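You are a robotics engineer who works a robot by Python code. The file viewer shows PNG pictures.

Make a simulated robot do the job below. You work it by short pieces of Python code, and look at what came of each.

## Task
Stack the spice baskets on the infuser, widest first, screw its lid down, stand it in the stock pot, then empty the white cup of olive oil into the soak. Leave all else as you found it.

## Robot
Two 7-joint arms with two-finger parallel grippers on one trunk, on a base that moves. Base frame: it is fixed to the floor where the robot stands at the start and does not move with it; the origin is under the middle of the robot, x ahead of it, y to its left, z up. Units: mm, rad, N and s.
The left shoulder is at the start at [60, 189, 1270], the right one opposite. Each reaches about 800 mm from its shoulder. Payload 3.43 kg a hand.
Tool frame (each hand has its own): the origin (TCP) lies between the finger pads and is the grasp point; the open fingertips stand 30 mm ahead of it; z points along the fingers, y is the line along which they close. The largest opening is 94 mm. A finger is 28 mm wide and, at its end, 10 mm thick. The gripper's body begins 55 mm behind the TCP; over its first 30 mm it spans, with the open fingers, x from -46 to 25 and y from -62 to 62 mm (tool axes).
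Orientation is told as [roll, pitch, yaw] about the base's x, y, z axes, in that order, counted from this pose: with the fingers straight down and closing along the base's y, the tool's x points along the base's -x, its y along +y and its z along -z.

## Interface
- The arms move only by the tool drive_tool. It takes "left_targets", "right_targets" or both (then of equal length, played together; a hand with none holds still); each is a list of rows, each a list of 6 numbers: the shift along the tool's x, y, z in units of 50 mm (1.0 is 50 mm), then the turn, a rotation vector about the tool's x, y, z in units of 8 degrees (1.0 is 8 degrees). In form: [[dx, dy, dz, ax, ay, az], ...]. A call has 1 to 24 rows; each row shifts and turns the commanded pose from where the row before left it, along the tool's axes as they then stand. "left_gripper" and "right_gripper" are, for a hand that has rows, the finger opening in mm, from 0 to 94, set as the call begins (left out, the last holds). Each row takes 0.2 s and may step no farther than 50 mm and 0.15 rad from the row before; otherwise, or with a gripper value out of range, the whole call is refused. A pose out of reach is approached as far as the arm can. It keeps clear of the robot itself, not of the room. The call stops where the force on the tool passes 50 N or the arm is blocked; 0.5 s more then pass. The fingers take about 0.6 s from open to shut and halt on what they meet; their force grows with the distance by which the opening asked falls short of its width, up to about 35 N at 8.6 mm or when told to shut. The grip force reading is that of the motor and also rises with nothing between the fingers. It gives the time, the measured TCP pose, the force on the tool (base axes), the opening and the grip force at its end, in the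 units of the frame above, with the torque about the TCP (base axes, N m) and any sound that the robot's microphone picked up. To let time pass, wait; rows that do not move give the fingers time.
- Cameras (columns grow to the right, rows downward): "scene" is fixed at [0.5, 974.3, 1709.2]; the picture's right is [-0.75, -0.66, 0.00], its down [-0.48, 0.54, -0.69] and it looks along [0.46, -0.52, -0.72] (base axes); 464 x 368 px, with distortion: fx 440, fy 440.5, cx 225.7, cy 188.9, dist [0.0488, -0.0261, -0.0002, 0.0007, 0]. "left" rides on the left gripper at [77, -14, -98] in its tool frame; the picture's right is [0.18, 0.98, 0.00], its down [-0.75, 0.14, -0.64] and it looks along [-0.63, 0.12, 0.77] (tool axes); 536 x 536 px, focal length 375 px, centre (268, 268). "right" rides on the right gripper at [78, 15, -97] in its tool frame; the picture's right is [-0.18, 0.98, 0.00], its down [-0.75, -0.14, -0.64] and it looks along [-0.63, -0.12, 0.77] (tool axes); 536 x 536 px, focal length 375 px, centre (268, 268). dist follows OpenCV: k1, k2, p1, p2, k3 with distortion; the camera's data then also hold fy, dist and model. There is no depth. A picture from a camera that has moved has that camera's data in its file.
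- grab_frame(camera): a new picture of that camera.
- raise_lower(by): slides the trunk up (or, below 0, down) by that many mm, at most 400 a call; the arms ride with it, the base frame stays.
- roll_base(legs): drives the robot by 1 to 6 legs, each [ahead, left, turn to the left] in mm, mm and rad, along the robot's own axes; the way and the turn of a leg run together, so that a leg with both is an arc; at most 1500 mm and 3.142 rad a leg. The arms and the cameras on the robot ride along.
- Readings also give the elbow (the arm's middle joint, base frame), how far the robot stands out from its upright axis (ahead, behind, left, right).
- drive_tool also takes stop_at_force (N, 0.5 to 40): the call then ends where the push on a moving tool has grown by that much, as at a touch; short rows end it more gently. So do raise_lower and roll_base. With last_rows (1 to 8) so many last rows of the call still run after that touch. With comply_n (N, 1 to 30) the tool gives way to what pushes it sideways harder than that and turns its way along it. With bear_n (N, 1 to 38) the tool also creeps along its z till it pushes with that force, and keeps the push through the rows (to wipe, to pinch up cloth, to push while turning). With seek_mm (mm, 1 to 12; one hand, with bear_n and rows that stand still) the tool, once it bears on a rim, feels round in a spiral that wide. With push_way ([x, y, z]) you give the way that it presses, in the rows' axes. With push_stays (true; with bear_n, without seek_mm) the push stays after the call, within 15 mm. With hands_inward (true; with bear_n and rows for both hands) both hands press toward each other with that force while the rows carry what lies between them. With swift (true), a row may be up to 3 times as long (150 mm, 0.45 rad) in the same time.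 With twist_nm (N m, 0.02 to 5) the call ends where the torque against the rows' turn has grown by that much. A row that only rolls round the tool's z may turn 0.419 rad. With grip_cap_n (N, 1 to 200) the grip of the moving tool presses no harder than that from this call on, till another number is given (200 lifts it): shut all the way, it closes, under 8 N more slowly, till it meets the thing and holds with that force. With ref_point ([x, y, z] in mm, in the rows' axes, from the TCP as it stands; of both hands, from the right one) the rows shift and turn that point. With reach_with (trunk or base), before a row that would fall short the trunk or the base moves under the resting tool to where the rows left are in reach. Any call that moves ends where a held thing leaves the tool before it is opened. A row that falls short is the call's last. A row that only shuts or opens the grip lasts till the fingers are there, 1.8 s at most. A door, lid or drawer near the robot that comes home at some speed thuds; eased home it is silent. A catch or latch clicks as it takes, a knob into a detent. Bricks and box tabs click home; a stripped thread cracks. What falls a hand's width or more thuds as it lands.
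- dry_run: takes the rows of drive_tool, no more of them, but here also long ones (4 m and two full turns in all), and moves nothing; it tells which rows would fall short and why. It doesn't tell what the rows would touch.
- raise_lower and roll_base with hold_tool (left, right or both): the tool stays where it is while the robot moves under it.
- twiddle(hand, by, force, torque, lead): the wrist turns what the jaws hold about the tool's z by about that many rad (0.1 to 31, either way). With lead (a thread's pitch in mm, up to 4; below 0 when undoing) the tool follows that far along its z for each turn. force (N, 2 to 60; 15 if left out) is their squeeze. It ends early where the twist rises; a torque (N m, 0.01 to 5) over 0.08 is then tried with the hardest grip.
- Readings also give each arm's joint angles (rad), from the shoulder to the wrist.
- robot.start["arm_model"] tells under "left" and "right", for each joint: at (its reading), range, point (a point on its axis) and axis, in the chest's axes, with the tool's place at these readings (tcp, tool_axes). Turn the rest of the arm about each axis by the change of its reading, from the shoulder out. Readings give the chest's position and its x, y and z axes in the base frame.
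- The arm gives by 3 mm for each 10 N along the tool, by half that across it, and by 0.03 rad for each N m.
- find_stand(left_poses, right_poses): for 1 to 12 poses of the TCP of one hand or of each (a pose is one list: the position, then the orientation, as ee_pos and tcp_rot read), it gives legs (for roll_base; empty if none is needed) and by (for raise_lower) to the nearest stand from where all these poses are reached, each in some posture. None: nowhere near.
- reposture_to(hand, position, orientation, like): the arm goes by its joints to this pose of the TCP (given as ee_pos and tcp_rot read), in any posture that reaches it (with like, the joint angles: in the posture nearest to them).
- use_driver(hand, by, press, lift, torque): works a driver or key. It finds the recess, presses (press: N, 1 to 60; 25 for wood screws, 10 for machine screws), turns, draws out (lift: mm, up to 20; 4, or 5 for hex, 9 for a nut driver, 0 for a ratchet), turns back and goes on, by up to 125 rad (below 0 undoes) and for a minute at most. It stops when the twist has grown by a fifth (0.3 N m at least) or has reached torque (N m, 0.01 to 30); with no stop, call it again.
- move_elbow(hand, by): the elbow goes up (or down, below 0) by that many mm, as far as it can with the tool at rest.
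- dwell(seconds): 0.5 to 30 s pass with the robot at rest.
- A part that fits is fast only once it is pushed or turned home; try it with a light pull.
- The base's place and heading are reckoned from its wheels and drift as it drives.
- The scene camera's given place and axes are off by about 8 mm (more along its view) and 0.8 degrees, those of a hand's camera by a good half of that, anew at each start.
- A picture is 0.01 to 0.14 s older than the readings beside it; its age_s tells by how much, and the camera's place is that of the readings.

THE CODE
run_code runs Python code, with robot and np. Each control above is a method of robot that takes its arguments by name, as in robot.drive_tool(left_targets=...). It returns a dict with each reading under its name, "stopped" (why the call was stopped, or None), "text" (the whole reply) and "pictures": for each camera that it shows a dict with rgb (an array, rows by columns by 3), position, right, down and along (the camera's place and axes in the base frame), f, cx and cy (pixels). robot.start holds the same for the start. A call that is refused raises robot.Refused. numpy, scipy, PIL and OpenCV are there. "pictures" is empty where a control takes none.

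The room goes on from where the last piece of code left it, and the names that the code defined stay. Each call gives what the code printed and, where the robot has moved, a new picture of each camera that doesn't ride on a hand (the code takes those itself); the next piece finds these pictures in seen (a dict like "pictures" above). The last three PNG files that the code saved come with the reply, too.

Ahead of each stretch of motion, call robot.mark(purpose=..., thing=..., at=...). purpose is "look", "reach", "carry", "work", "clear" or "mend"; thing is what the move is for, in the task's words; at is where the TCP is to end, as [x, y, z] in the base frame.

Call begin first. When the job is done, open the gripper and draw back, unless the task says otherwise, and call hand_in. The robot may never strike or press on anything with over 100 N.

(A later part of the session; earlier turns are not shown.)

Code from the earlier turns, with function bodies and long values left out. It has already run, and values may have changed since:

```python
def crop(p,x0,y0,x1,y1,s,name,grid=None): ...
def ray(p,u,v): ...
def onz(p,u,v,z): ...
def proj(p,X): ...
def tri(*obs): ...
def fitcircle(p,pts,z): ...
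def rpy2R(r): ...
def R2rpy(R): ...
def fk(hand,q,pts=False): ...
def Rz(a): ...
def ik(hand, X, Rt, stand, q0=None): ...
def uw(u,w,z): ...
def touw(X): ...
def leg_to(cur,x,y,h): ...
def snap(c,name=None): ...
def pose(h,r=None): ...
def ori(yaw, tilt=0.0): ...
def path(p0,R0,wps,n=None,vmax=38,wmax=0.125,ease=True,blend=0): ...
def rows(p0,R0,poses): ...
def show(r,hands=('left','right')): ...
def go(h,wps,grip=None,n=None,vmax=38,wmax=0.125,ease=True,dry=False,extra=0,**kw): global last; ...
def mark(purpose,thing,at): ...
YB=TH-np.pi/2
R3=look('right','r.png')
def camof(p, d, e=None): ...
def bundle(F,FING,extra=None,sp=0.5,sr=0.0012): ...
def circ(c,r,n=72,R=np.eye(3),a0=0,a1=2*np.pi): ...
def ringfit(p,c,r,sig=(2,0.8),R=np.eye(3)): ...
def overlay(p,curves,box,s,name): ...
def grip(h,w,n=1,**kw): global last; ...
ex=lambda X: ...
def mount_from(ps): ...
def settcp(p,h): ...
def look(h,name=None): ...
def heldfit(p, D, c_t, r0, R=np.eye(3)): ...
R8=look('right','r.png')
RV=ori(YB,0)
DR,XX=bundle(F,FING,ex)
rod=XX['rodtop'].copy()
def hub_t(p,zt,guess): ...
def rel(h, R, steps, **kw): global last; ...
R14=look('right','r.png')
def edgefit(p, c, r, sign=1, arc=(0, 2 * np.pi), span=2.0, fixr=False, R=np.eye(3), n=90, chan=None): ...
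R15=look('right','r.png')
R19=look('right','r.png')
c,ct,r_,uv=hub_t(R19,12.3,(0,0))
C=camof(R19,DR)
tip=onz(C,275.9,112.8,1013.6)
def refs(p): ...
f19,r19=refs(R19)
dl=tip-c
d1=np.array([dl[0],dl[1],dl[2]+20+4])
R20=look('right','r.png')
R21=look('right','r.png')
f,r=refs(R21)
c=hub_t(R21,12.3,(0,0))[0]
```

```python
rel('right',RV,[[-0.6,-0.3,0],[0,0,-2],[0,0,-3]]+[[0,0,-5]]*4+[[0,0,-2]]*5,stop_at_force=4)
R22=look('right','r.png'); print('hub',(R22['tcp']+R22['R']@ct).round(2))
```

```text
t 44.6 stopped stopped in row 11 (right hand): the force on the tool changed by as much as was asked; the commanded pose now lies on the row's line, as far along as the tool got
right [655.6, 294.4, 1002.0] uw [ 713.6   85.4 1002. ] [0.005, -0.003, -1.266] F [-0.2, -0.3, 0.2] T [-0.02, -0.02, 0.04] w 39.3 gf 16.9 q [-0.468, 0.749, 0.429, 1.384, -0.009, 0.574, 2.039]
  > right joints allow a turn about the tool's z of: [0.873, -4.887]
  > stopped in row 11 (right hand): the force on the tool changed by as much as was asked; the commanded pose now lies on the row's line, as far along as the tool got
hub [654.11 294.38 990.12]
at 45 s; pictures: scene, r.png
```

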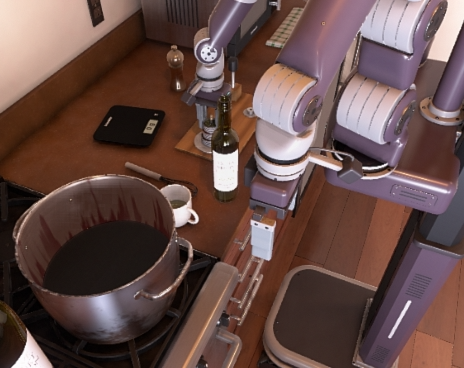

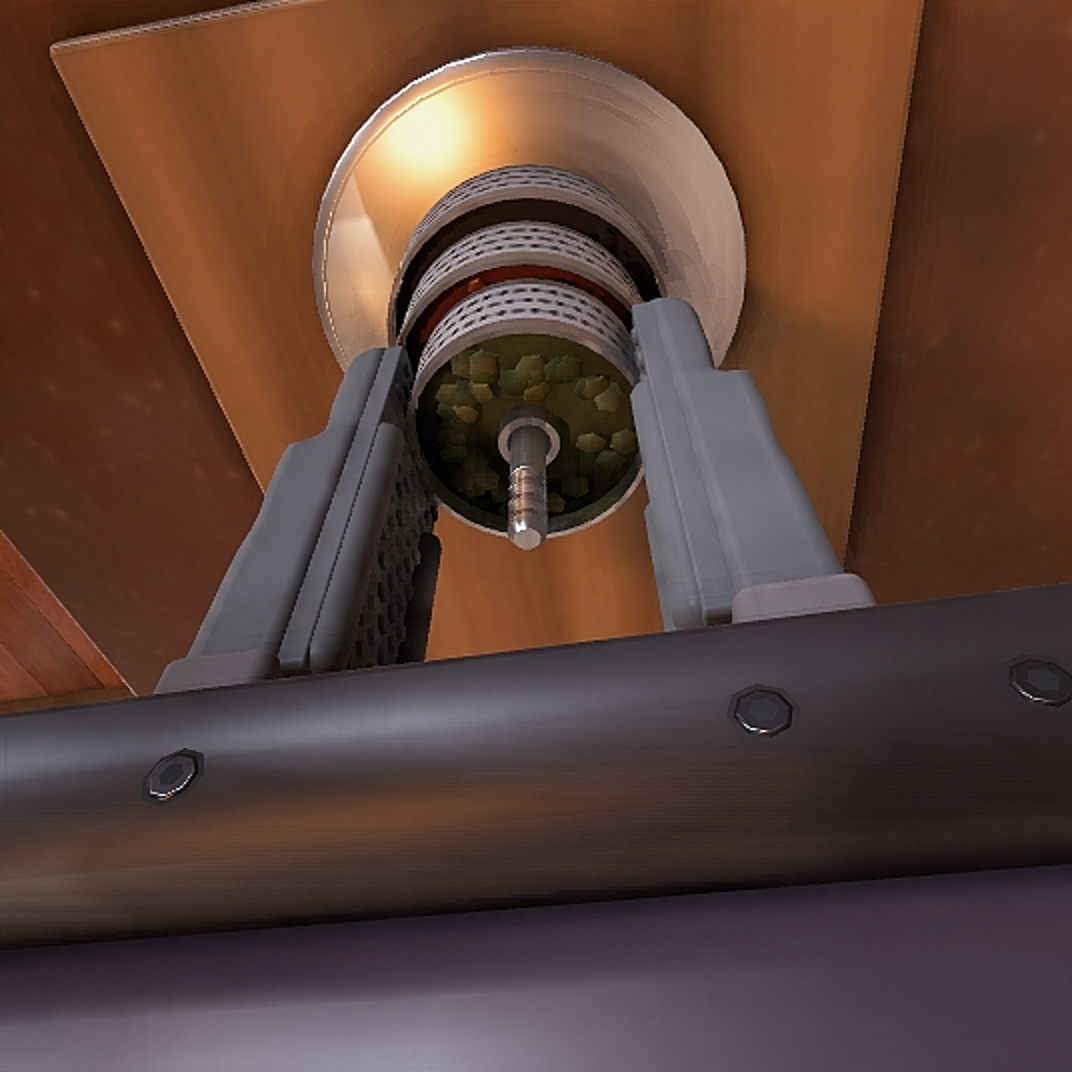

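```python
C=camof(R3,DR)
for z in (1035,1040,1045,1050): print(z,onz(C,320,297,z).round(1))
print((XX['b2']+XX['b3'])/2)
YL=YB+0.45; RL=ori(YL,0)
p0,Rn=pose('right')
mark('clear','narrowest spice basket',p0+[0,0,25])
grip('right',50)
gp=np.array([657.2,121.3,957.5])
mark('reach','lid',gp)
go('right',[(p0+[0,0,22],RV),(p0+uw(-8,-45,26),RV),(gp+uw(-4,30,55),ori(YB+0.38,0)),(gp+[0,0,26],RL)],vmax=30)
R23=look('right','r.png')
C=camof(R23,DR); lid=XX['lid']
print('hole',edgefit(C,lid,3.7,sign=-1,span=2,n=36),'knob',edgefit(C,lid,11.0,sign=1,span=2,n=36))
```

```text
1035 [ 760.4   65.9 1035. ]
1040 [ 757.5   74.7 1040. ]
1045 [ 754.7   83.6 1045. ]
1050 [ 751.9   92.5 1050. ]
[752.00875874  92.2483625  961.10226566]
t 45.1 stopped None
right [655.2, 294.6, 1002.2] uw [ 713.3   85.7 1002.2] [0.005, -0.005, -1.266] F [-0.2, -0.7, -0.5] T [-0.02, 0.01, -0.01] w 50.4 gf 0.1 q [-0.469, 0.749, 0.429, 1.384, -0.01, 0.576, 2.042]
  > right joints allow a turn about the tool's z of: [0.873, -4.887]
t 47.4 stopped None
right [657.5, 120.1, 980.5] uw [663.4 -81.6 980.5] [0.001, 0.004, -0.816] F [-0.4, 0.3, -0.7] T [-0.05, 0.04, 0.02] w 50.4 gf 0.0 q [-0.094, 0.545, 0.621, 1.691, 0.017, 0.284, 1.19]
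  > right joints allow a turn about the tool's z of: [1.745, -4.189]
hole (array([656.87, 120.94, 936.63]), np.float64(3.81), 36, 0.01) knob (array([656.85, 120.99, 936.63]), np.float64(11.14), 35, 0.06)
at 47 s; pictures: scene, r.png
```

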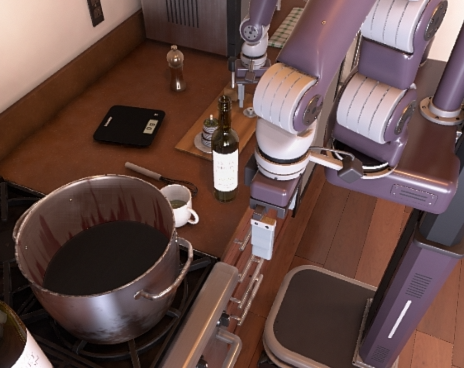

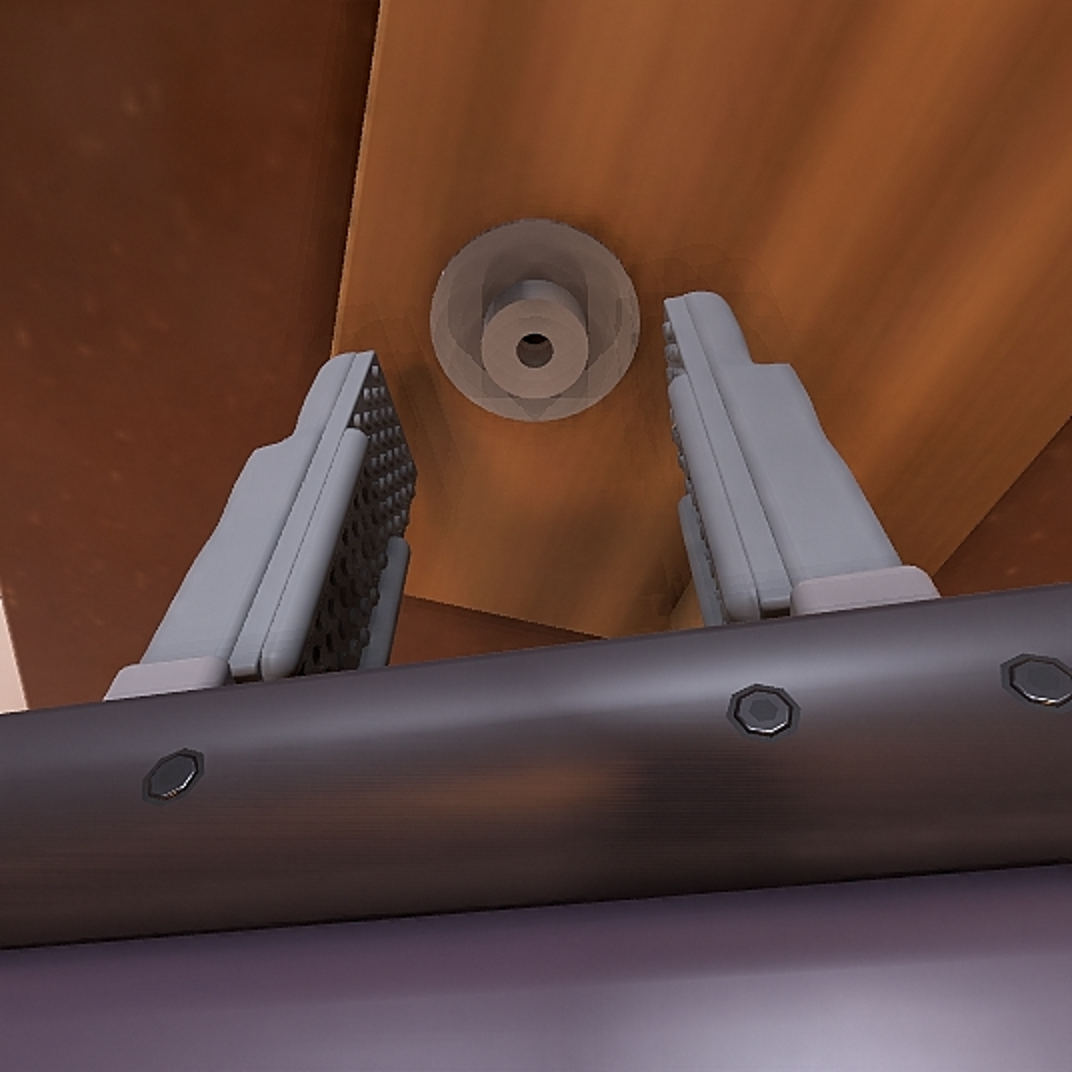

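```python
gp=np.array([656.9,121.0,957.3])
go('right',[(gp,RL)],grip=36,vmax=14,extra=1)
R24=look('right')
grip('right',0,grip_cap_n=20)
R25=look('right')
for p in (R24,R25):
    C=camof(p,DR); h=edgefit(C,lid,3.8,sign=-1,span=2,n=36); print(h,edgefit(C,h[0],11.1,sign=1,span=1.5,n=36),(C['R'].T@(h[0]-C['tcp'])).round(2))
ct=C['R'].T@(h[0]-C['tcp'])
p0,_=pose('right')
mark('carry','lid',np.array([*rod[:2],1002])-RL@ct)
tgt=rod+[0,0,13+10]-RL@ct+RL@[-28,0,0]
go('right',[(p0+uw(0,10,35),RL),(p0+uw(25,70,90),RL),(tgt,RL)],vmax=30,extra=1)
R26=look('right','r.png')
uv=proj(camof(R26,DR),[653.6,293.3,1013.6]); print(uv)
crop(R26,int(uv[0])-30,int(uv[1])-30,int(uv[0])+30,int(uv[1])+30,14,'r2.png',5)
```

```text
t 48.5 stopped None
right [656.4, 120.5, 955.2] uw [662.5 -80.8 955.2] [0.006, 0.003, -0.815] F [-0.6, 0.4, -0.7] T [0.02, 0.01, 0.0] w 36.4 gf 0.1 q [-0.094, 0.614, 0.642, 1.648, 0.024, 0.232, 1.185]
  > right joints allow a turn about the tool's z of: [1.745, -4.189]
t 49.8 stopped None
right [657.1, 120.8, 956.7] uw [663.2 -80.8 956.7] [0.004, 0.001, -0.816] F [-0.5, -0.1, 1.8] T [0.05, 0.0, 0.01] w 20.5 gf 20.7 q [-0.099, 0.614, 0.639, 1.646, 0.014, 0.237, 1.199]
  > right joints allow a turn about the tool's z of: [1.745, -4.189]
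(array([657.36, 120.92, 936.63]), np.float64(3.78), 36, 0.03) (array([657.36, 120.95, 936.63]), np.float64(11.02), 34, 0.07) [ 0.81  0.75 19.06]
(array([659.54, 122.12, 936.63]), np.float64(3.81), 30, 0.06) (array([659.52, 122.21, 936.63]), np.float64(11.04), 36, 0.27) [-0.11  0.18 20.4 ]
t 51.9 stopped None
right [669.4, 271.9, 1056.9] uw [ 720.    59.8 1056.9] [0.002, 0.0, -0.816] F [-0.1, -0.2, -0.8] T [0.02, 0.01, -0.01] w 20.5 gf 20.5 q [-0.405, 0.616, 0.408, 1.447, 0.005, 0.668, 1.518]
  > right joints allow a turn about the tool's z of: [1.396, -4.538]
[255.80329475 110.34277958]
at 52 s; pictures: scene, r.png, r2.png
```

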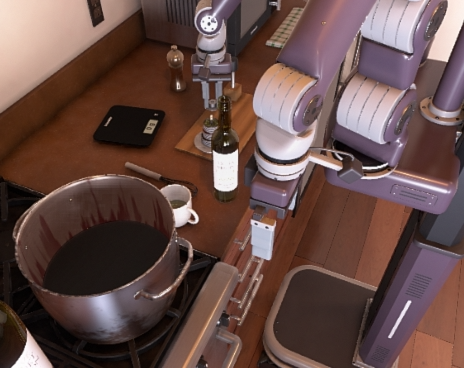

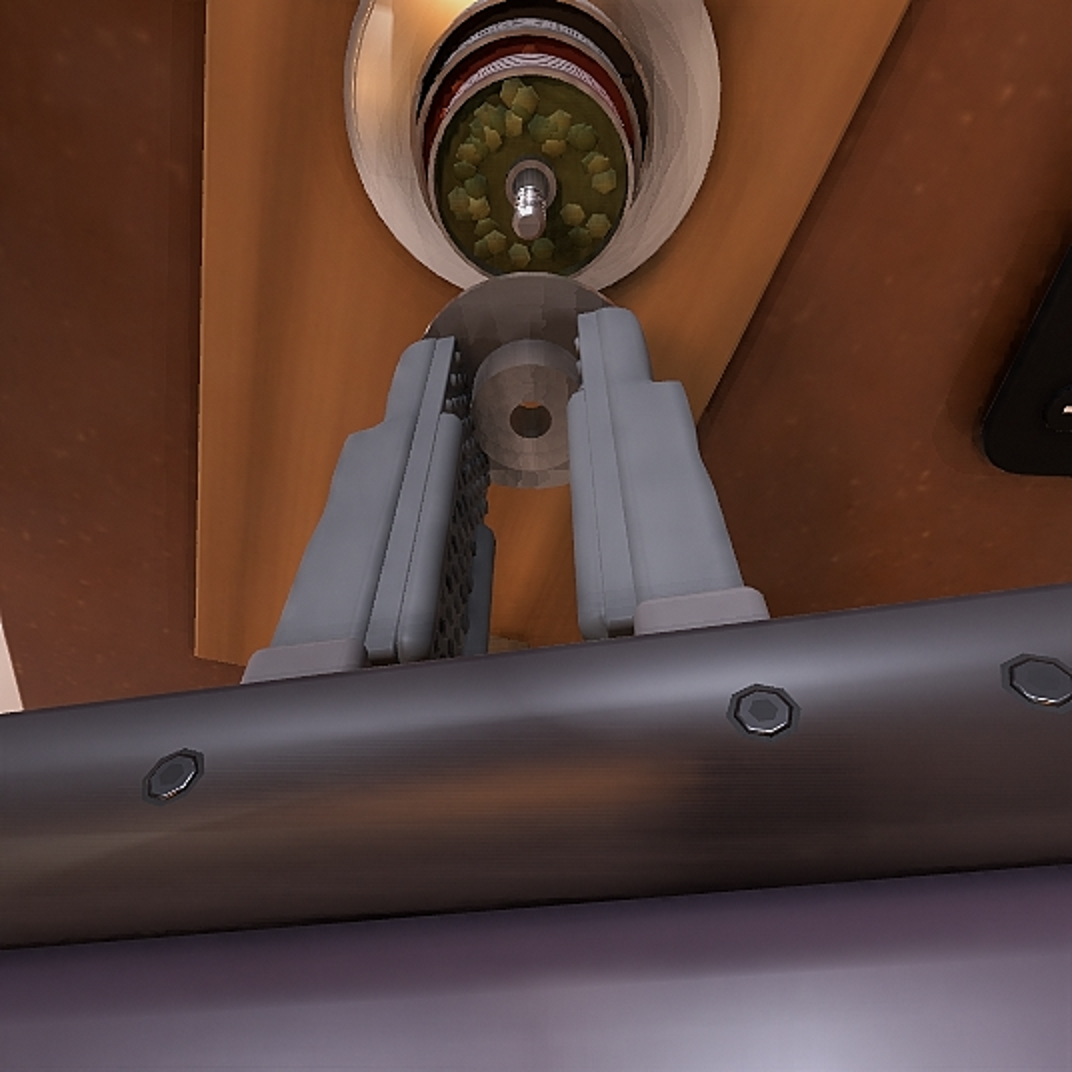

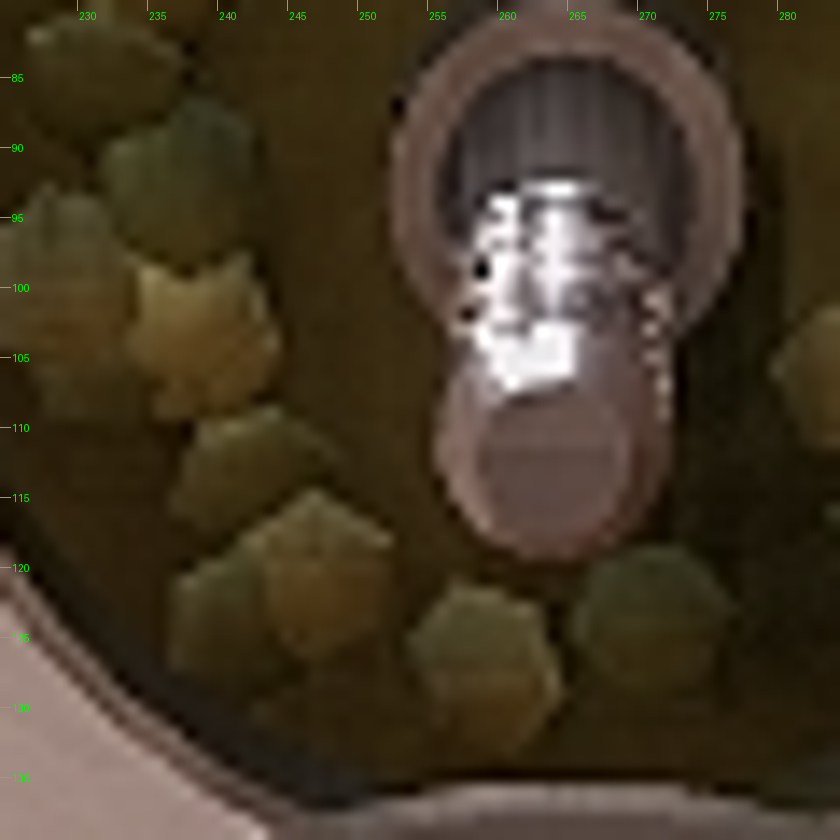

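```python
def lid_c(p,zt=19.8):
    C=camof(p,DR); h=edgefit(C,C['tcp']+C['R']@[0.2,0.1,zt],3.8,sign=-1,span=1.5,n=36,chan=lambda g:g[...,2]); return h[0],C['R'].T@(h[0]-C['tcp']),h[1]
def refs2(p,c0):
    C=camof(p,DR)
    f=edgefit(C,[*c0[:2],927.0],50.35,span=3,fixr=True)
    r=edgefit(C,[*c0[:2],989.3],20.1,sign=-1,span=2,arc=(0,4.4))
    return f,r
c,ct,r_=lid_c(R26); print(c,ct,r_)
tip=onz(camof(R26,DR),264,112.7,1013.6); print(tip)
f26,r26=refs2(R26,tip); print(f26,r26)
dl=tip-c; d1=np.array([dl[0],dl[1],dl[2]+13+5]); print(d1)
rel('right',RL,[d1*.3,d1*.45,d1*.25,[0,0,0]])
R27=look('right','r.png'); f,r=refs2(R27,tip); c=lid_c(R27)[0]
print(f,r,c); print('need',(tip+f[0]-f26[0]-c).round(2),(tip+r[0]-r26[0]-c).round(2))
```

```text
[ 671.02  272.42 1038.42] [ 0.17813145  0.27487682 19.80475109] 3.73
[ 656.55961675  294.21976937 1013.6       ]
(array([656.67, 294.35, 927.  ]), 50.35, 55, 0.15) (array([656.62, 294.58, 989.3 ]), np.float64(20.23), 89, 0.07)
[-14.46038325  21.79976937  -6.82      ]
t 52.7 stopped None
right [655.3, 292.9, 1049.3] uw [ 712.8   84.  1049.3] [0.002, -0.001, -0.816] F [-0.6, -0.5, -0.6] T [-0.02, 0.01, -0.01] w 20.5 gf 20.7 q [-0.463, 0.641, 0.407, 1.426, 0.002, 0.663, 1.576]
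  > right joints allow a turn about the tool's z of: [1.396, -4.538]
(array([653.46, 294.63, 927.  ]), 50.35, 82, 0.14) (array([655.38, 294.5 , 989.3 ]), np.float64(19.68), 69, 0.74) [ 653.62  293.77 1029.36]
need [ -0.27   0.73 -15.76] [  1.7    0.37 -15.76]
at 53 s; pictures: scene, r.png
```

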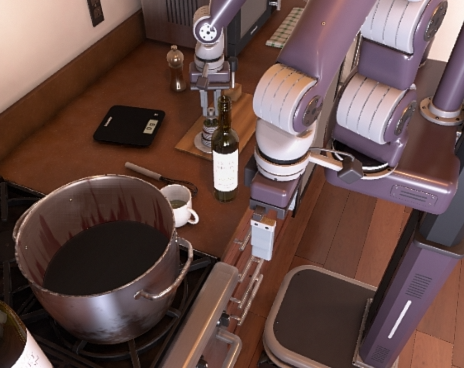

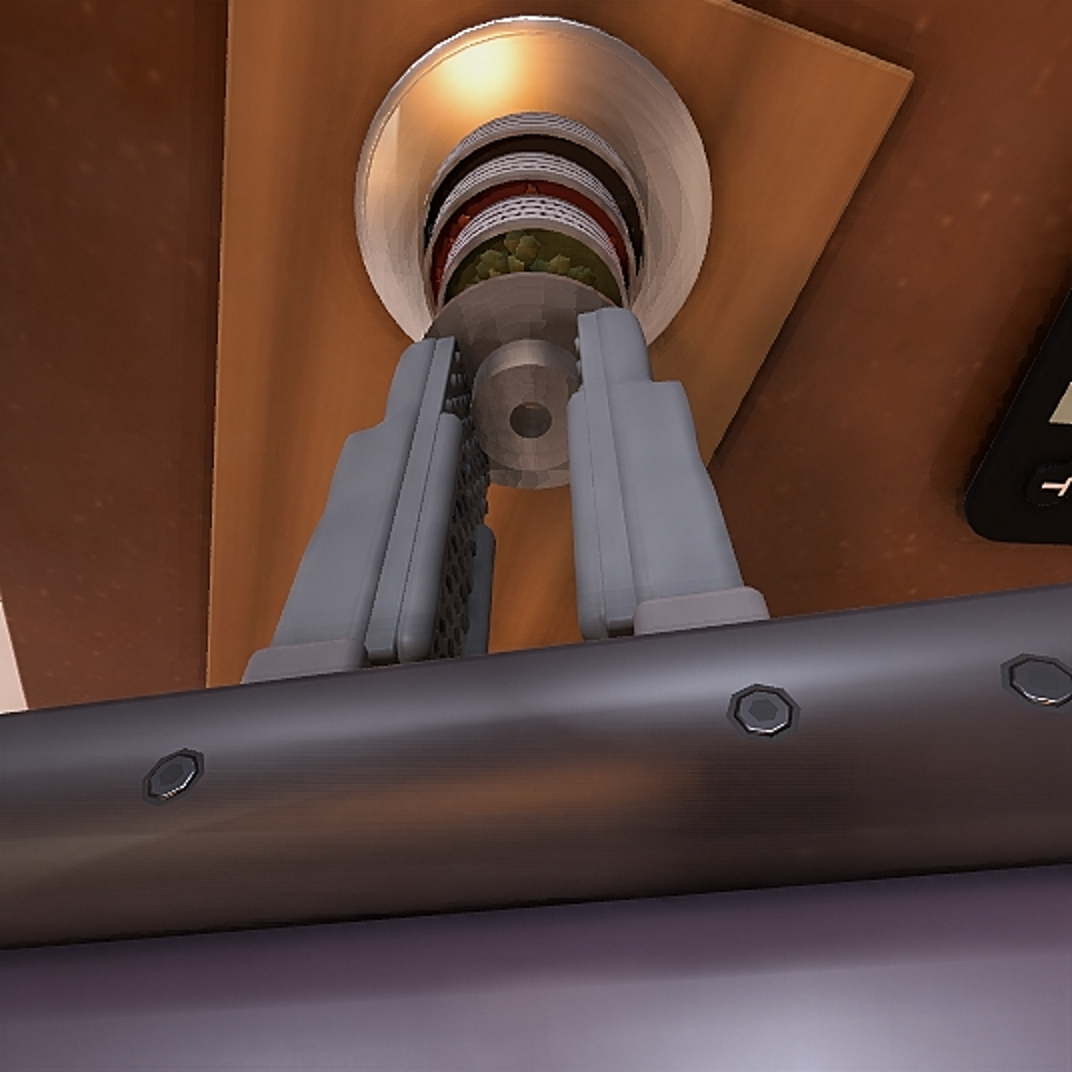

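```python
rel('right',RL,[[-0.25,0.5,-1],[0,0,-3],[0,0,-3]]+[[0,0,-4]]*4+[[0,0,-2]]*5,stop_at_force=4)
R28=look('right','r.png'); print('lid top',(R28['tcp']+R28['R']@ct).round(2))
```

```text
t 55.5 stopped stopped in row 12 (right hand): the force on the tool changed by as much as was asked; the commanded pose now lies on the row's line, as far along as the tool got
right [655.3, 293.8, 1021.2] uw [ 713.1   84.9 1021.2] [0.002, 0.0, -0.816] F [-0.4, -0.1, 0.1] T [0.02, 0.01, 0.01] w 20.5 gf 20.5 q [-0.463, 0.7, 0.426, 1.398, 0.005, 0.614, 1.574]
  > right joints allow a turn about the tool's z of: [1.396, -4.538]
  > stopped in row 12 (right hand): the force on the tool changed by as much as was asked; the commanded pose now lies on the row's line, as far along as the tool got
lid top [ 654.79  294.72 1003.  ]
at 56 s; pictures: scene, r.png
```

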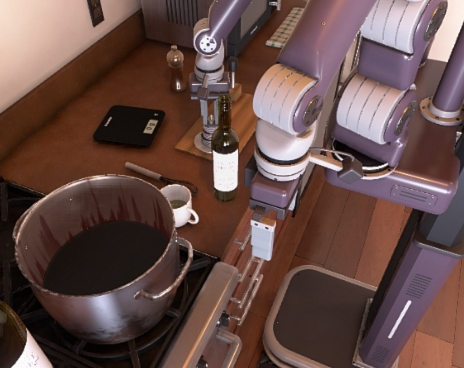

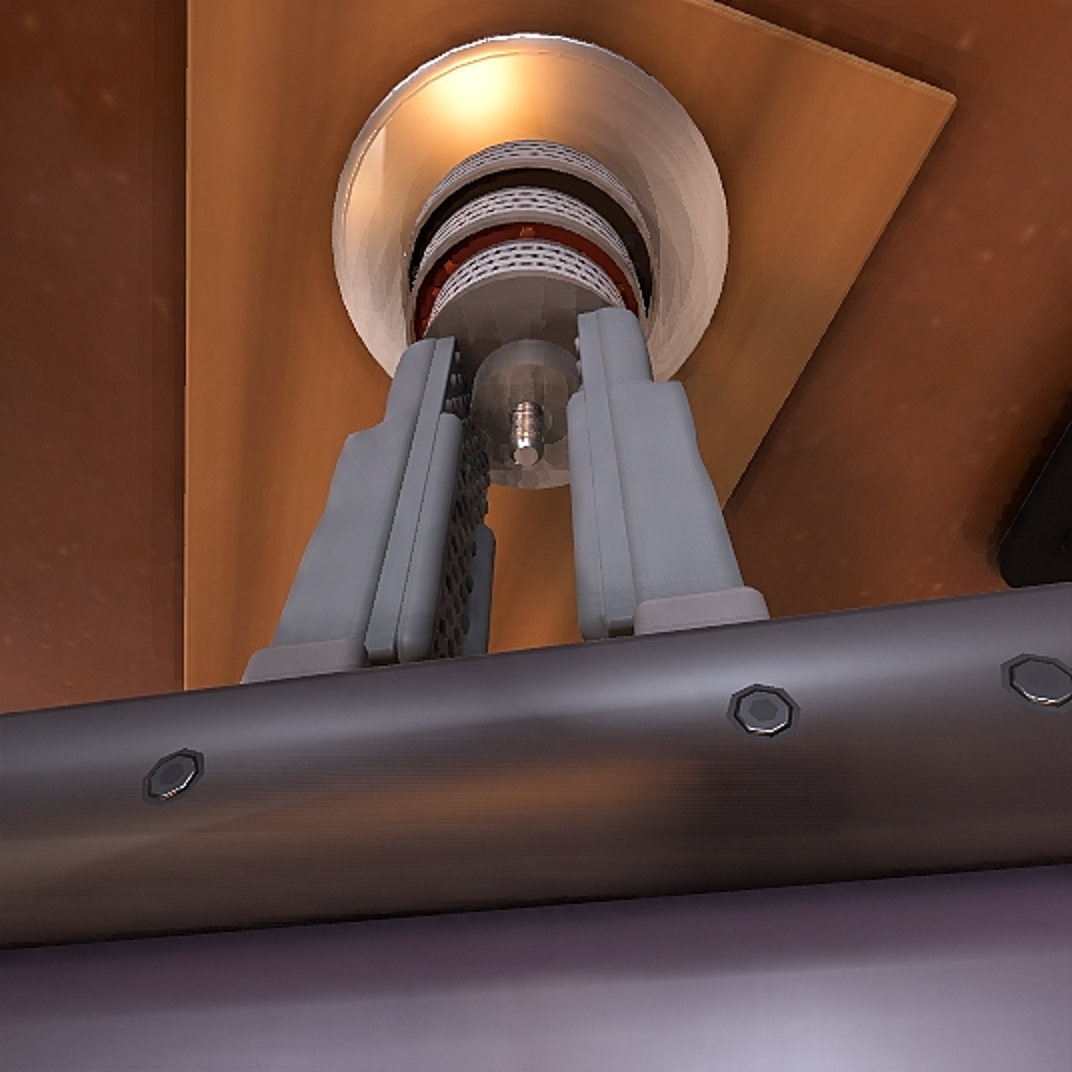

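```python
p0,Rn=pose('right')
mark('clear','lid',p0+[0,0,40])
grip('right',44)
hp=np.array([752.0,92.3,1050.0]); YH=0.55; RH=ori(YH,0)
mark('reach','infuser handle',[752,92.3,1042])
wp=[(p0+[0,0,35],RL),(p0+uw(8,-70,75),ori(YL+0.55,0)),(hp+[0,0,52],RH)]
go('right',wp,dry=True)
go('right',wp,vmax=34,extra=1)
R29=look('right','r.png')
C=camof(R29,DR)
overlay(C,[circ(hp,13,24),circ(hp-[0,0,40],13,24),circ([*hp[:2],961],7,24),XX['b1'],XX['b2'],XX['b3']],(200,60,340,260),6,'r2.png')
```

```text
t 56.3 stopped None
right [655.4, 294.3, 1021.0] uw [ 713.4   85.3 1021. ] [0.0, 0.0, -0.816] F [0.4, 0.3, -0.1] T [0.0, -0.01, 0.01] w 44.6 gf 0.1 q [-0.466, 0.702, 0.424, 1.396, 0.005, 0.618, 1.576]
  > right joints allow a turn about the tool's z of: [1.396, -4.538]
every row is in reach
t 59.6 stopped None
right [754.4, 91.2, 1102.3] uw [ 747.2 -138.1 1102.3] [0.004, -0.001, 0.551] F [0.1, 0.2, 0.5] T [-0.03, 0.01, -0.02] w 44.6 gf 0.0 q [0.051, 0.504, 0.386, 1.494, 0.003, 0.754, -0.307]
  > right joints allow a turn about the tool's z of: [3.316, -2.618]
at 60 s; pictures: scene, r.png, r2.png
```

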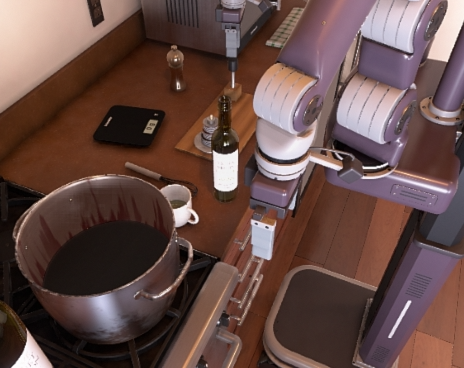

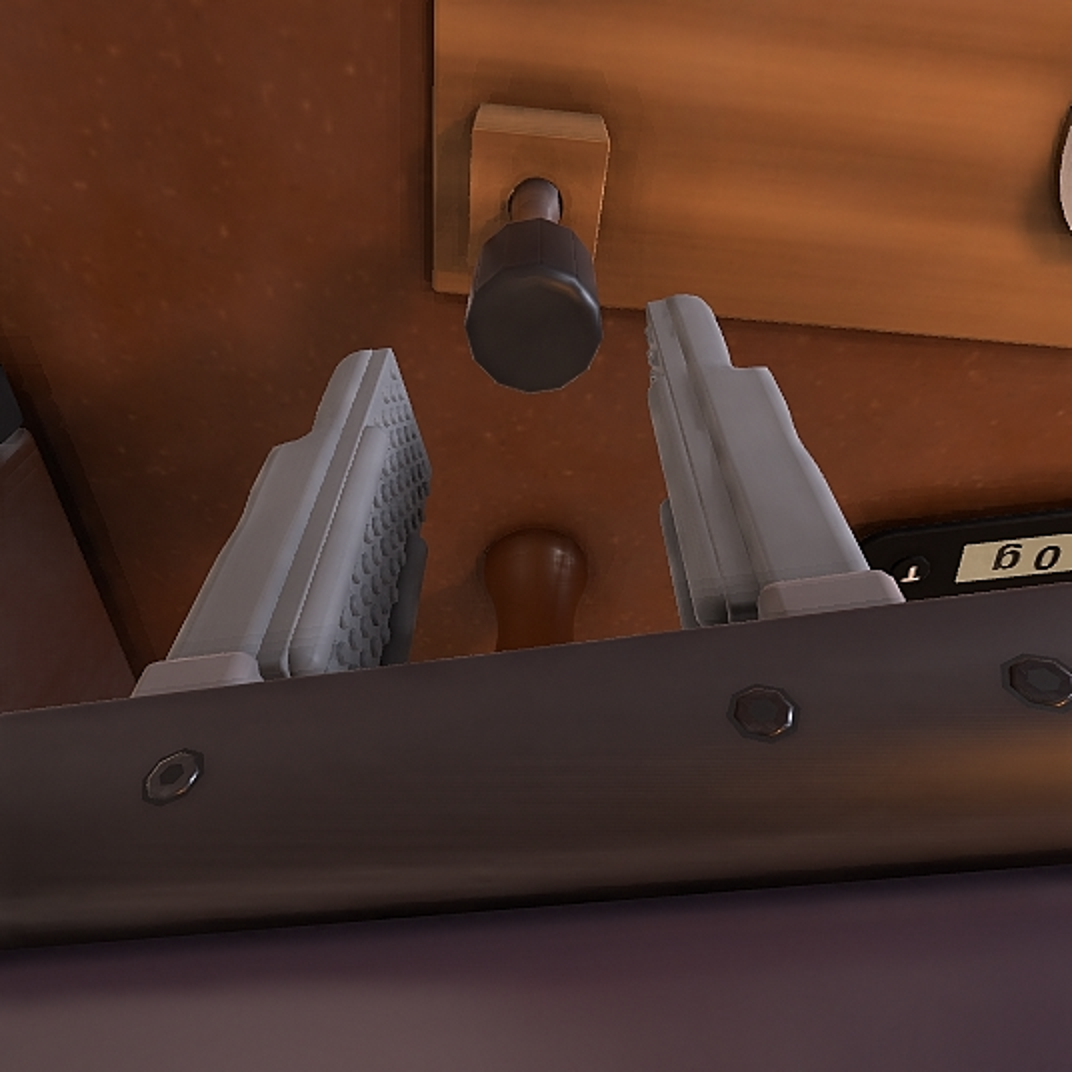

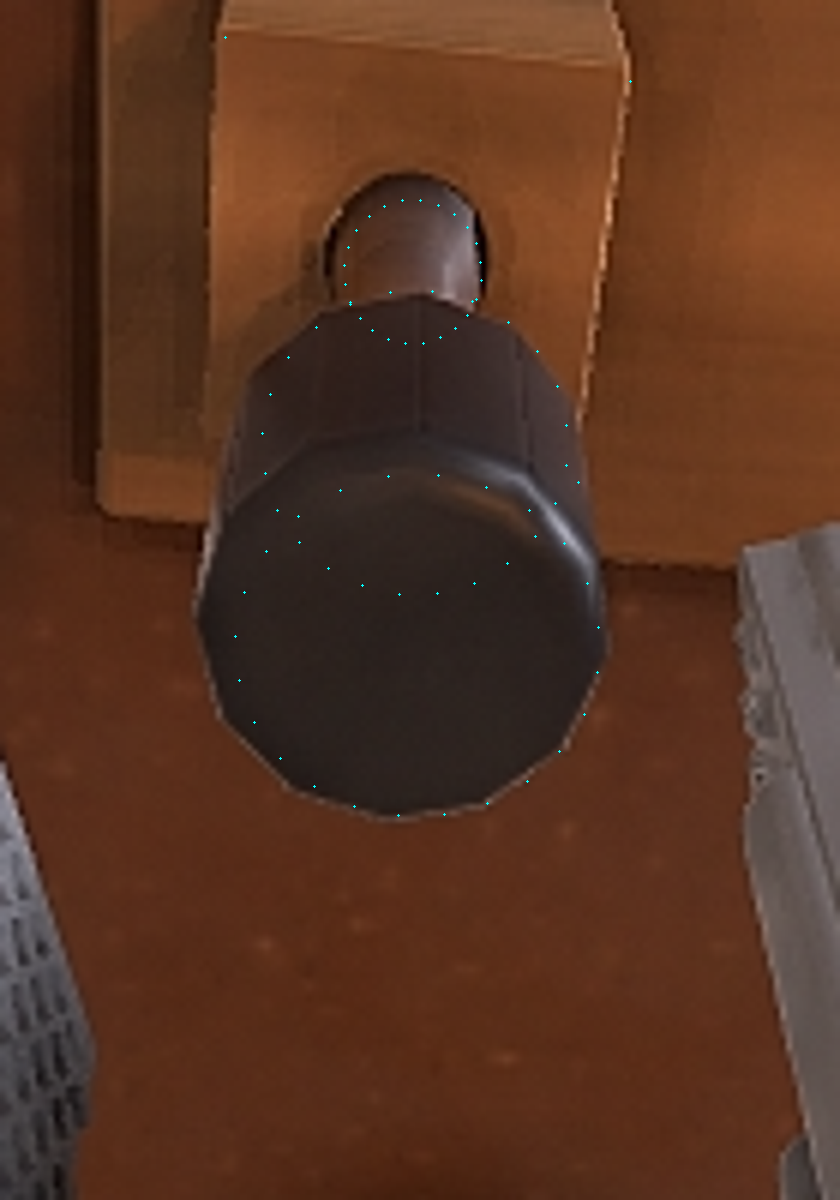

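```python
C=camof(R29,DR); C3=camof(R3,DR)
vt=[(232.7,163),(236,178.5),(248,191),(265,196.2),(281.5,193.5),(294.5,183.7),(301,168),(299,151.5),(287,137.5),(270,131.3),(252,133),(238,145)]
for z in (1046,1048,1050,1052):
    Q=np.array([onz(C,u,v,z) for u,v in vt]); c=Q.mean(0); print(z,c.round(1),np.linalg.norm(Q-c,axis=1).mean().round(2))
ang=np.degrees(np.arctan2(*(Q-c)[:,1::-1].T)); print(ang.round(0),(ang%30).round(0))
red_=lambda g:g[...,0]
print('hole',edgefit(C,[751,91.5,961.1],8.2,sign=-1,span=2,n=36,arc=(2.0,5.4),chan=red_), onz(C,267.2,102,961.1))
print('b1,b2',onz(C,304.8,71,961.1),onz(C,236,64.3,961.1),XX['b1'],XX['b2'])
crop(R3,280,160,360,320,8,'r2.png',5)
print('R3 hole',onz(C3,303,180,961.1))
```

```text
1046 [ 752.6   91.6 1046. ] 15.15
1048 [ 751.8   91.3 1048. ] 14.95
1050 [ 750.9   91.  1050. ] 14.76
1052 [ 750.1   90.6 1052. ] 14.56
[ -73.  -45.  -14.   17.   47.   76.  106.  136.  167. -164. -135. -106.] [17. 15. 16. 17. 17. 16. 16. 16. 17. 16. 15. 14.]
hole (array([751.12,  91.31, 961.1 ]), np.float64(8.43), 36, 0.12) [750.55528654  91.01799388 961.1       ]
b1,b2 [726.79857693 105.21167062 961.1       ] [737.80950461  66.96806077 961.1       ] [727.86067621 105.54627303 961.05665082] [738.30375323  67.76616983 961.11027033]
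R3 hole [751.92170049  91.39433805 961.1       ]
at 60 s; pictures: r2.png
```

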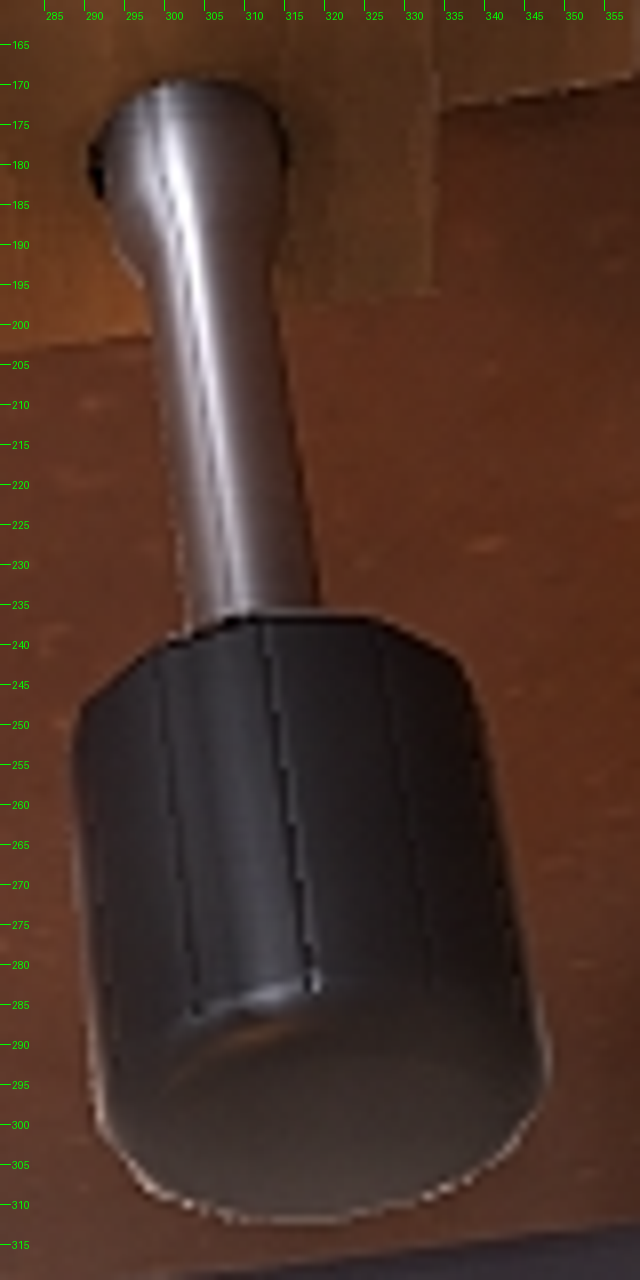

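```python
gp=np.array([751.1,91.2,1042.0]); print(R29['tcp'])
go('right',[(gp+[0,0,35],RH),(gp,RH)],vmax=22,extra=1)
R30=look('right')
grip('right',0,grip_cap_n=30)
R31=look('right','r3.png')
mark('carry','infuser handle',[654,294,1130])
rel('right',RH,[[0,0,z] for z in (6,14,20,25,25,15)])
R32=look('right','r.png')
crop(R32,215,70,315,260,6,'r2.png',5)
```

```text
[ 753.0145985    90.56184385 1103.62893516]
t 61.0 stopped None
right [750.5, 91.0, 1042.1] uw [ 743.5 -137.1 1042.1] [0.002, -0.002, 0.551] F [0.5, 0.3, -0.3] T [0.0, -0.01, -0.01] w 44.6 gf 0.0 q [0.051, 0.606, 0.449, 1.471, 0.003, 0.611, -0.304]
  > right joints allow a turn about the tool's z of: [3.316, -2.618]
t 62.4 stopped None
right [751.2, 92.0, 1041.0] uw [ 744.4 -136.3 1041. ] [-0.001, 0.001, 0.549] F [-0.3, -0.8, -0.4] T [-0.03, -0.01, -0.02] w 29.0 gf 27.5 q [0.045, 0.607, 0.447, 1.47, 0.0, 0.616, -0.297]
  > right joints allow a turn about the tool's z of: [3.316, -2.618]
t 64.1 stopped None
right [751.0, 93.2, 1146.7] uw [ 744.6 -135.1 1146.7] [-0.001, 0.003, 0.549] F [0.3, 0.1, -1.0] T [0.01, -0.02, 0.0] w 29.0 gf 27.7 q [0.045, 0.433, 0.346, 1.503, 0.0, 0.862, -0.298]
  > right joints allow a turn about the tool's z of: [3.316, -2.618]
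at 64 s; pictures: scene, r3.png, r.png, r2.png
```

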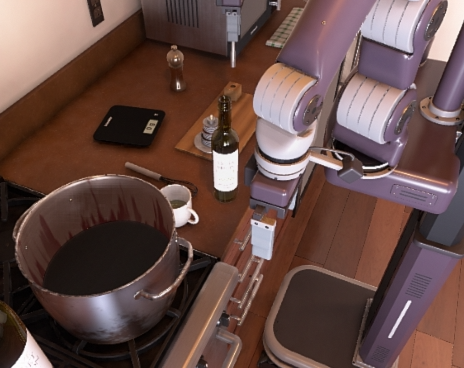

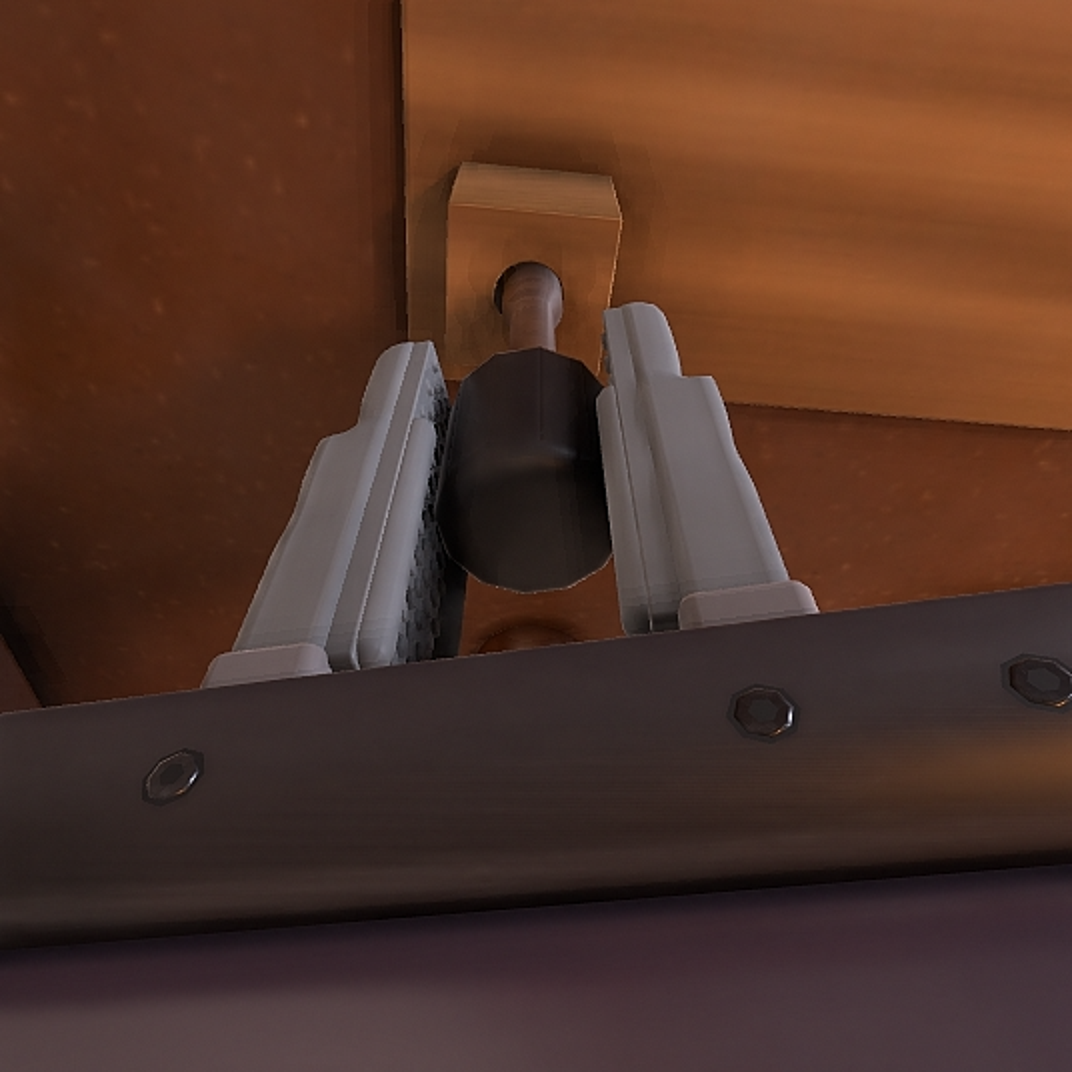

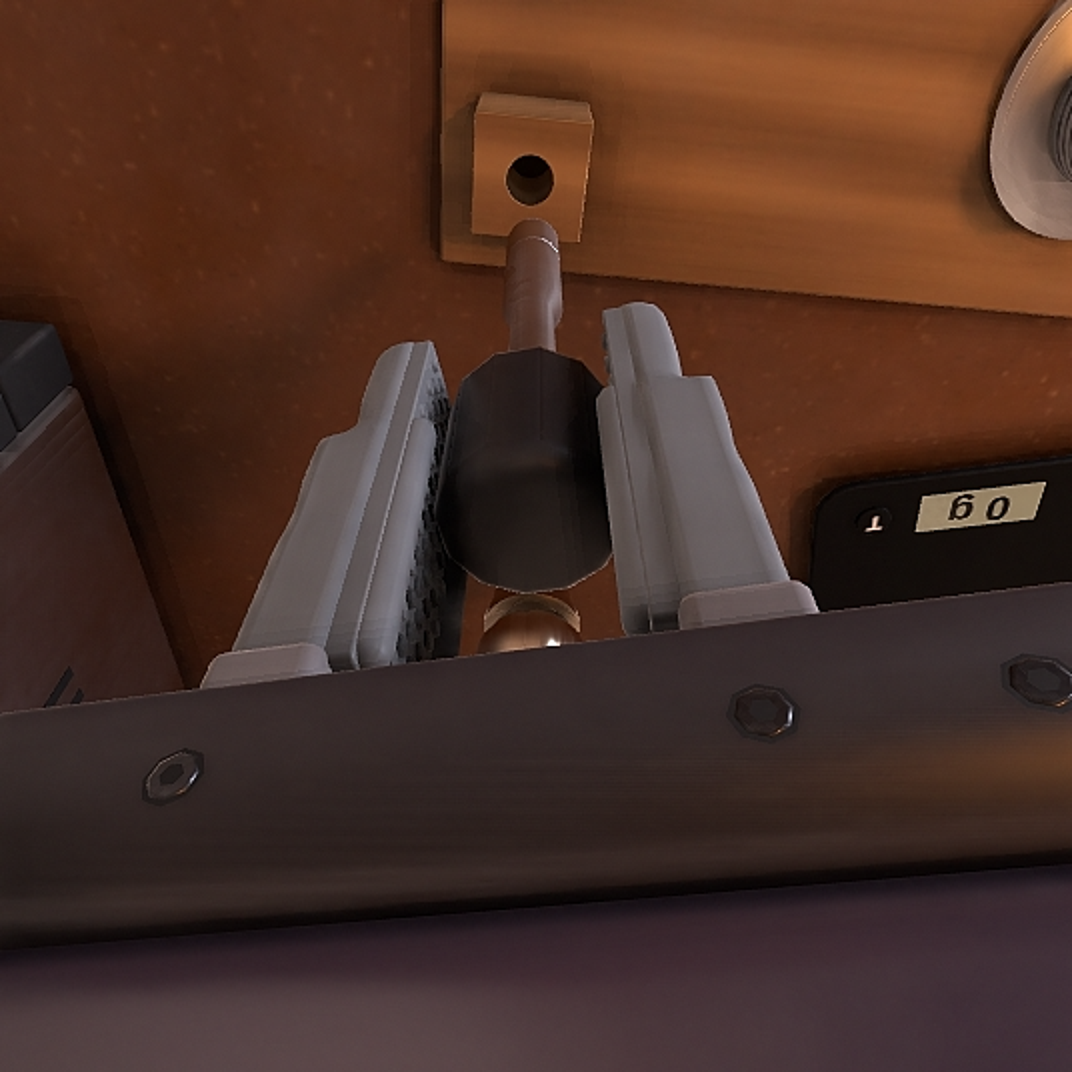

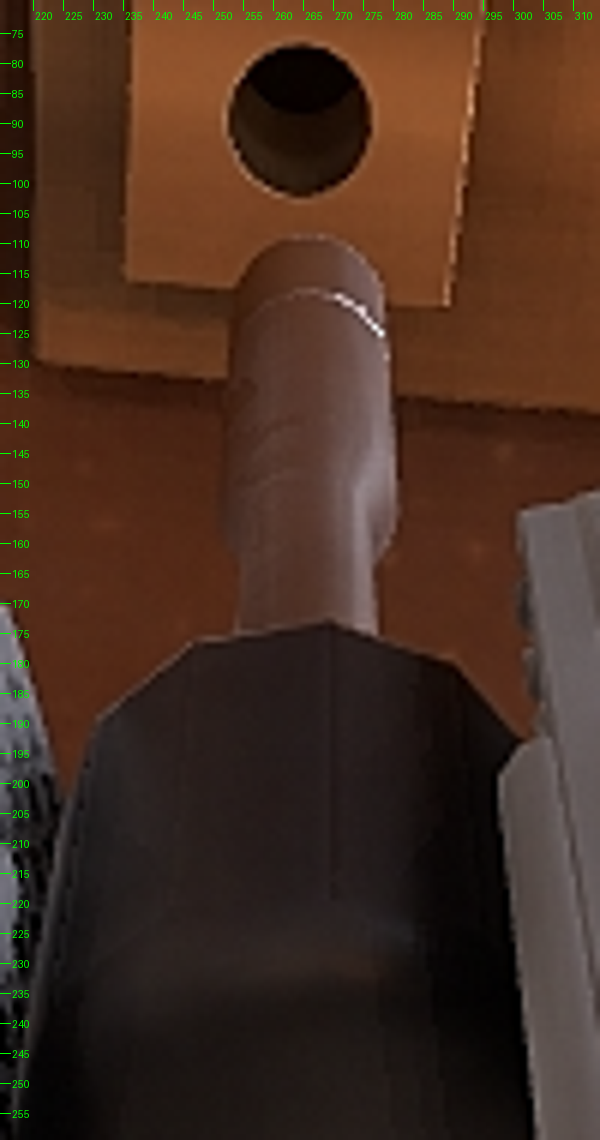

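```python
crop(seen['scene'],215,0,255,110,10,'s.png',10)
def toolcam(p):
    C=camof(p,DR); q=dict(C); R=C['R']
    q['position']=R.T@(C['position']-C['tcp'])
    for k_ in ('right','down','along'): q[k_]=R.T@C[k_]
    return q
T31=toolcam(R31); T32=toolcam(R32); T30=toolcam(R30)
print(R30['tcp'],R31['tcp'],T32['position'])
print('hole',edgefit(T31,[0,0,80.5],8.3,sign=-1,span=2,n=36,arc=(-1.7,1.7),chan=red_),edgefit(T30,[0,0,80.5],8.3,sign=-1,span=2,n=36,arc=(-1.7,1.7),chan=red_))
for z in (105,110,113,116,119): print(z,onz(T32,265.3,108.5,z).round(2),(onz(T32,278.3,121,z)-onz(T32,252.6,121,z)).round(2))
print('groove',[onz(T32,265.3,118,z).round(2) for z in (100,103,106)])
for z in (-9,-8,-7): print('top far vertex',z,onz(T32,263,296,z).round(2))
for z in (30,31,32,33): print('grip low near vertex',z,onz(T32,269,173,z).round(2),onz(T32,246.5,176.5,z).round(2))
overlay(T32,[circ([0,0,-8.5],15,12,a0=np.radians(15),a1=np.radians(375)),circ([0,0,31.5],15,12,a0=np.radians(15),a1=np.radians(375)),circ([0,0,113],7.2,36),circ([0,0,72],7.2,36)],(205,95,325,305),6,'r2.png')
Ss=seen['scene']; print([proj(Ss,R32['tcp']-[0,0,z]).round(1) for z in (30,72,110,115,120)],proj(Ss,[751,91.3,961]))
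```

```text
[ 749.31007415   90.49764061 1042.87750284] [ 751.24916374   91.85708001 1042.21416859] [ 69.10338152  13.84942371 -97.31106264]
hole (array([-1.19, -0.59, 80.5 ]), np.float64(8.55), 36, 0.08) (array([-1.34,  0.16, 80.5 ]), np.float64(8.36), 36, 0.08)
105 [  9.52   1.8  105.  ] [-2.45 13.38  0.  ]
110 [  8.05   1.5  110.  ] [-2.51 13.71  0.  ]
113 [  7.16   1.32 113.  ] [-2.54 13.91  0.  ]
116 [  6.28   1.14 116.  ] [-2.58 14.11  0.  ]
119 [  5.4    0.97 119.  ] [-2.62 14.3   0.  ]
groove [array([  6.38,   1.23, 100.  ]), array([  5.43,   1.04, 103.  ]), array([  4.48,   0.85, 106.  ])]
top far vertex -9 [-14.62  -2.98  -9.  ]
top far vertex -8 [-15.56  -3.17  -8.  ]
top far vertex -7 [-16.51  -3.36  -7.  ]
grip low near vertex 30 [ 9.14  3.43 30.  ] [ 9.27 -4.94 30.  ]
grip low near vertex 31 [ 8.67  3.35 31.  ] [ 8.8  -5.08 31.  ]
grip low near vertex 32 [ 8.2   3.27 32.  ] [ 8.33 -5.23 32.  ]
grip low near vertex 33 [ 7.73  3.19 33.  ] [ 7.86 -5.38 33.  ]
[array([233.8,  35.2]), array([233.6,  49.2]), array([233.5,  61.4]), array([233.4,  62.9]), array([233.4,  64.5])] [233.12822722  83.8568677 ]
at 64 s; pictures: s.png, r2.png
```

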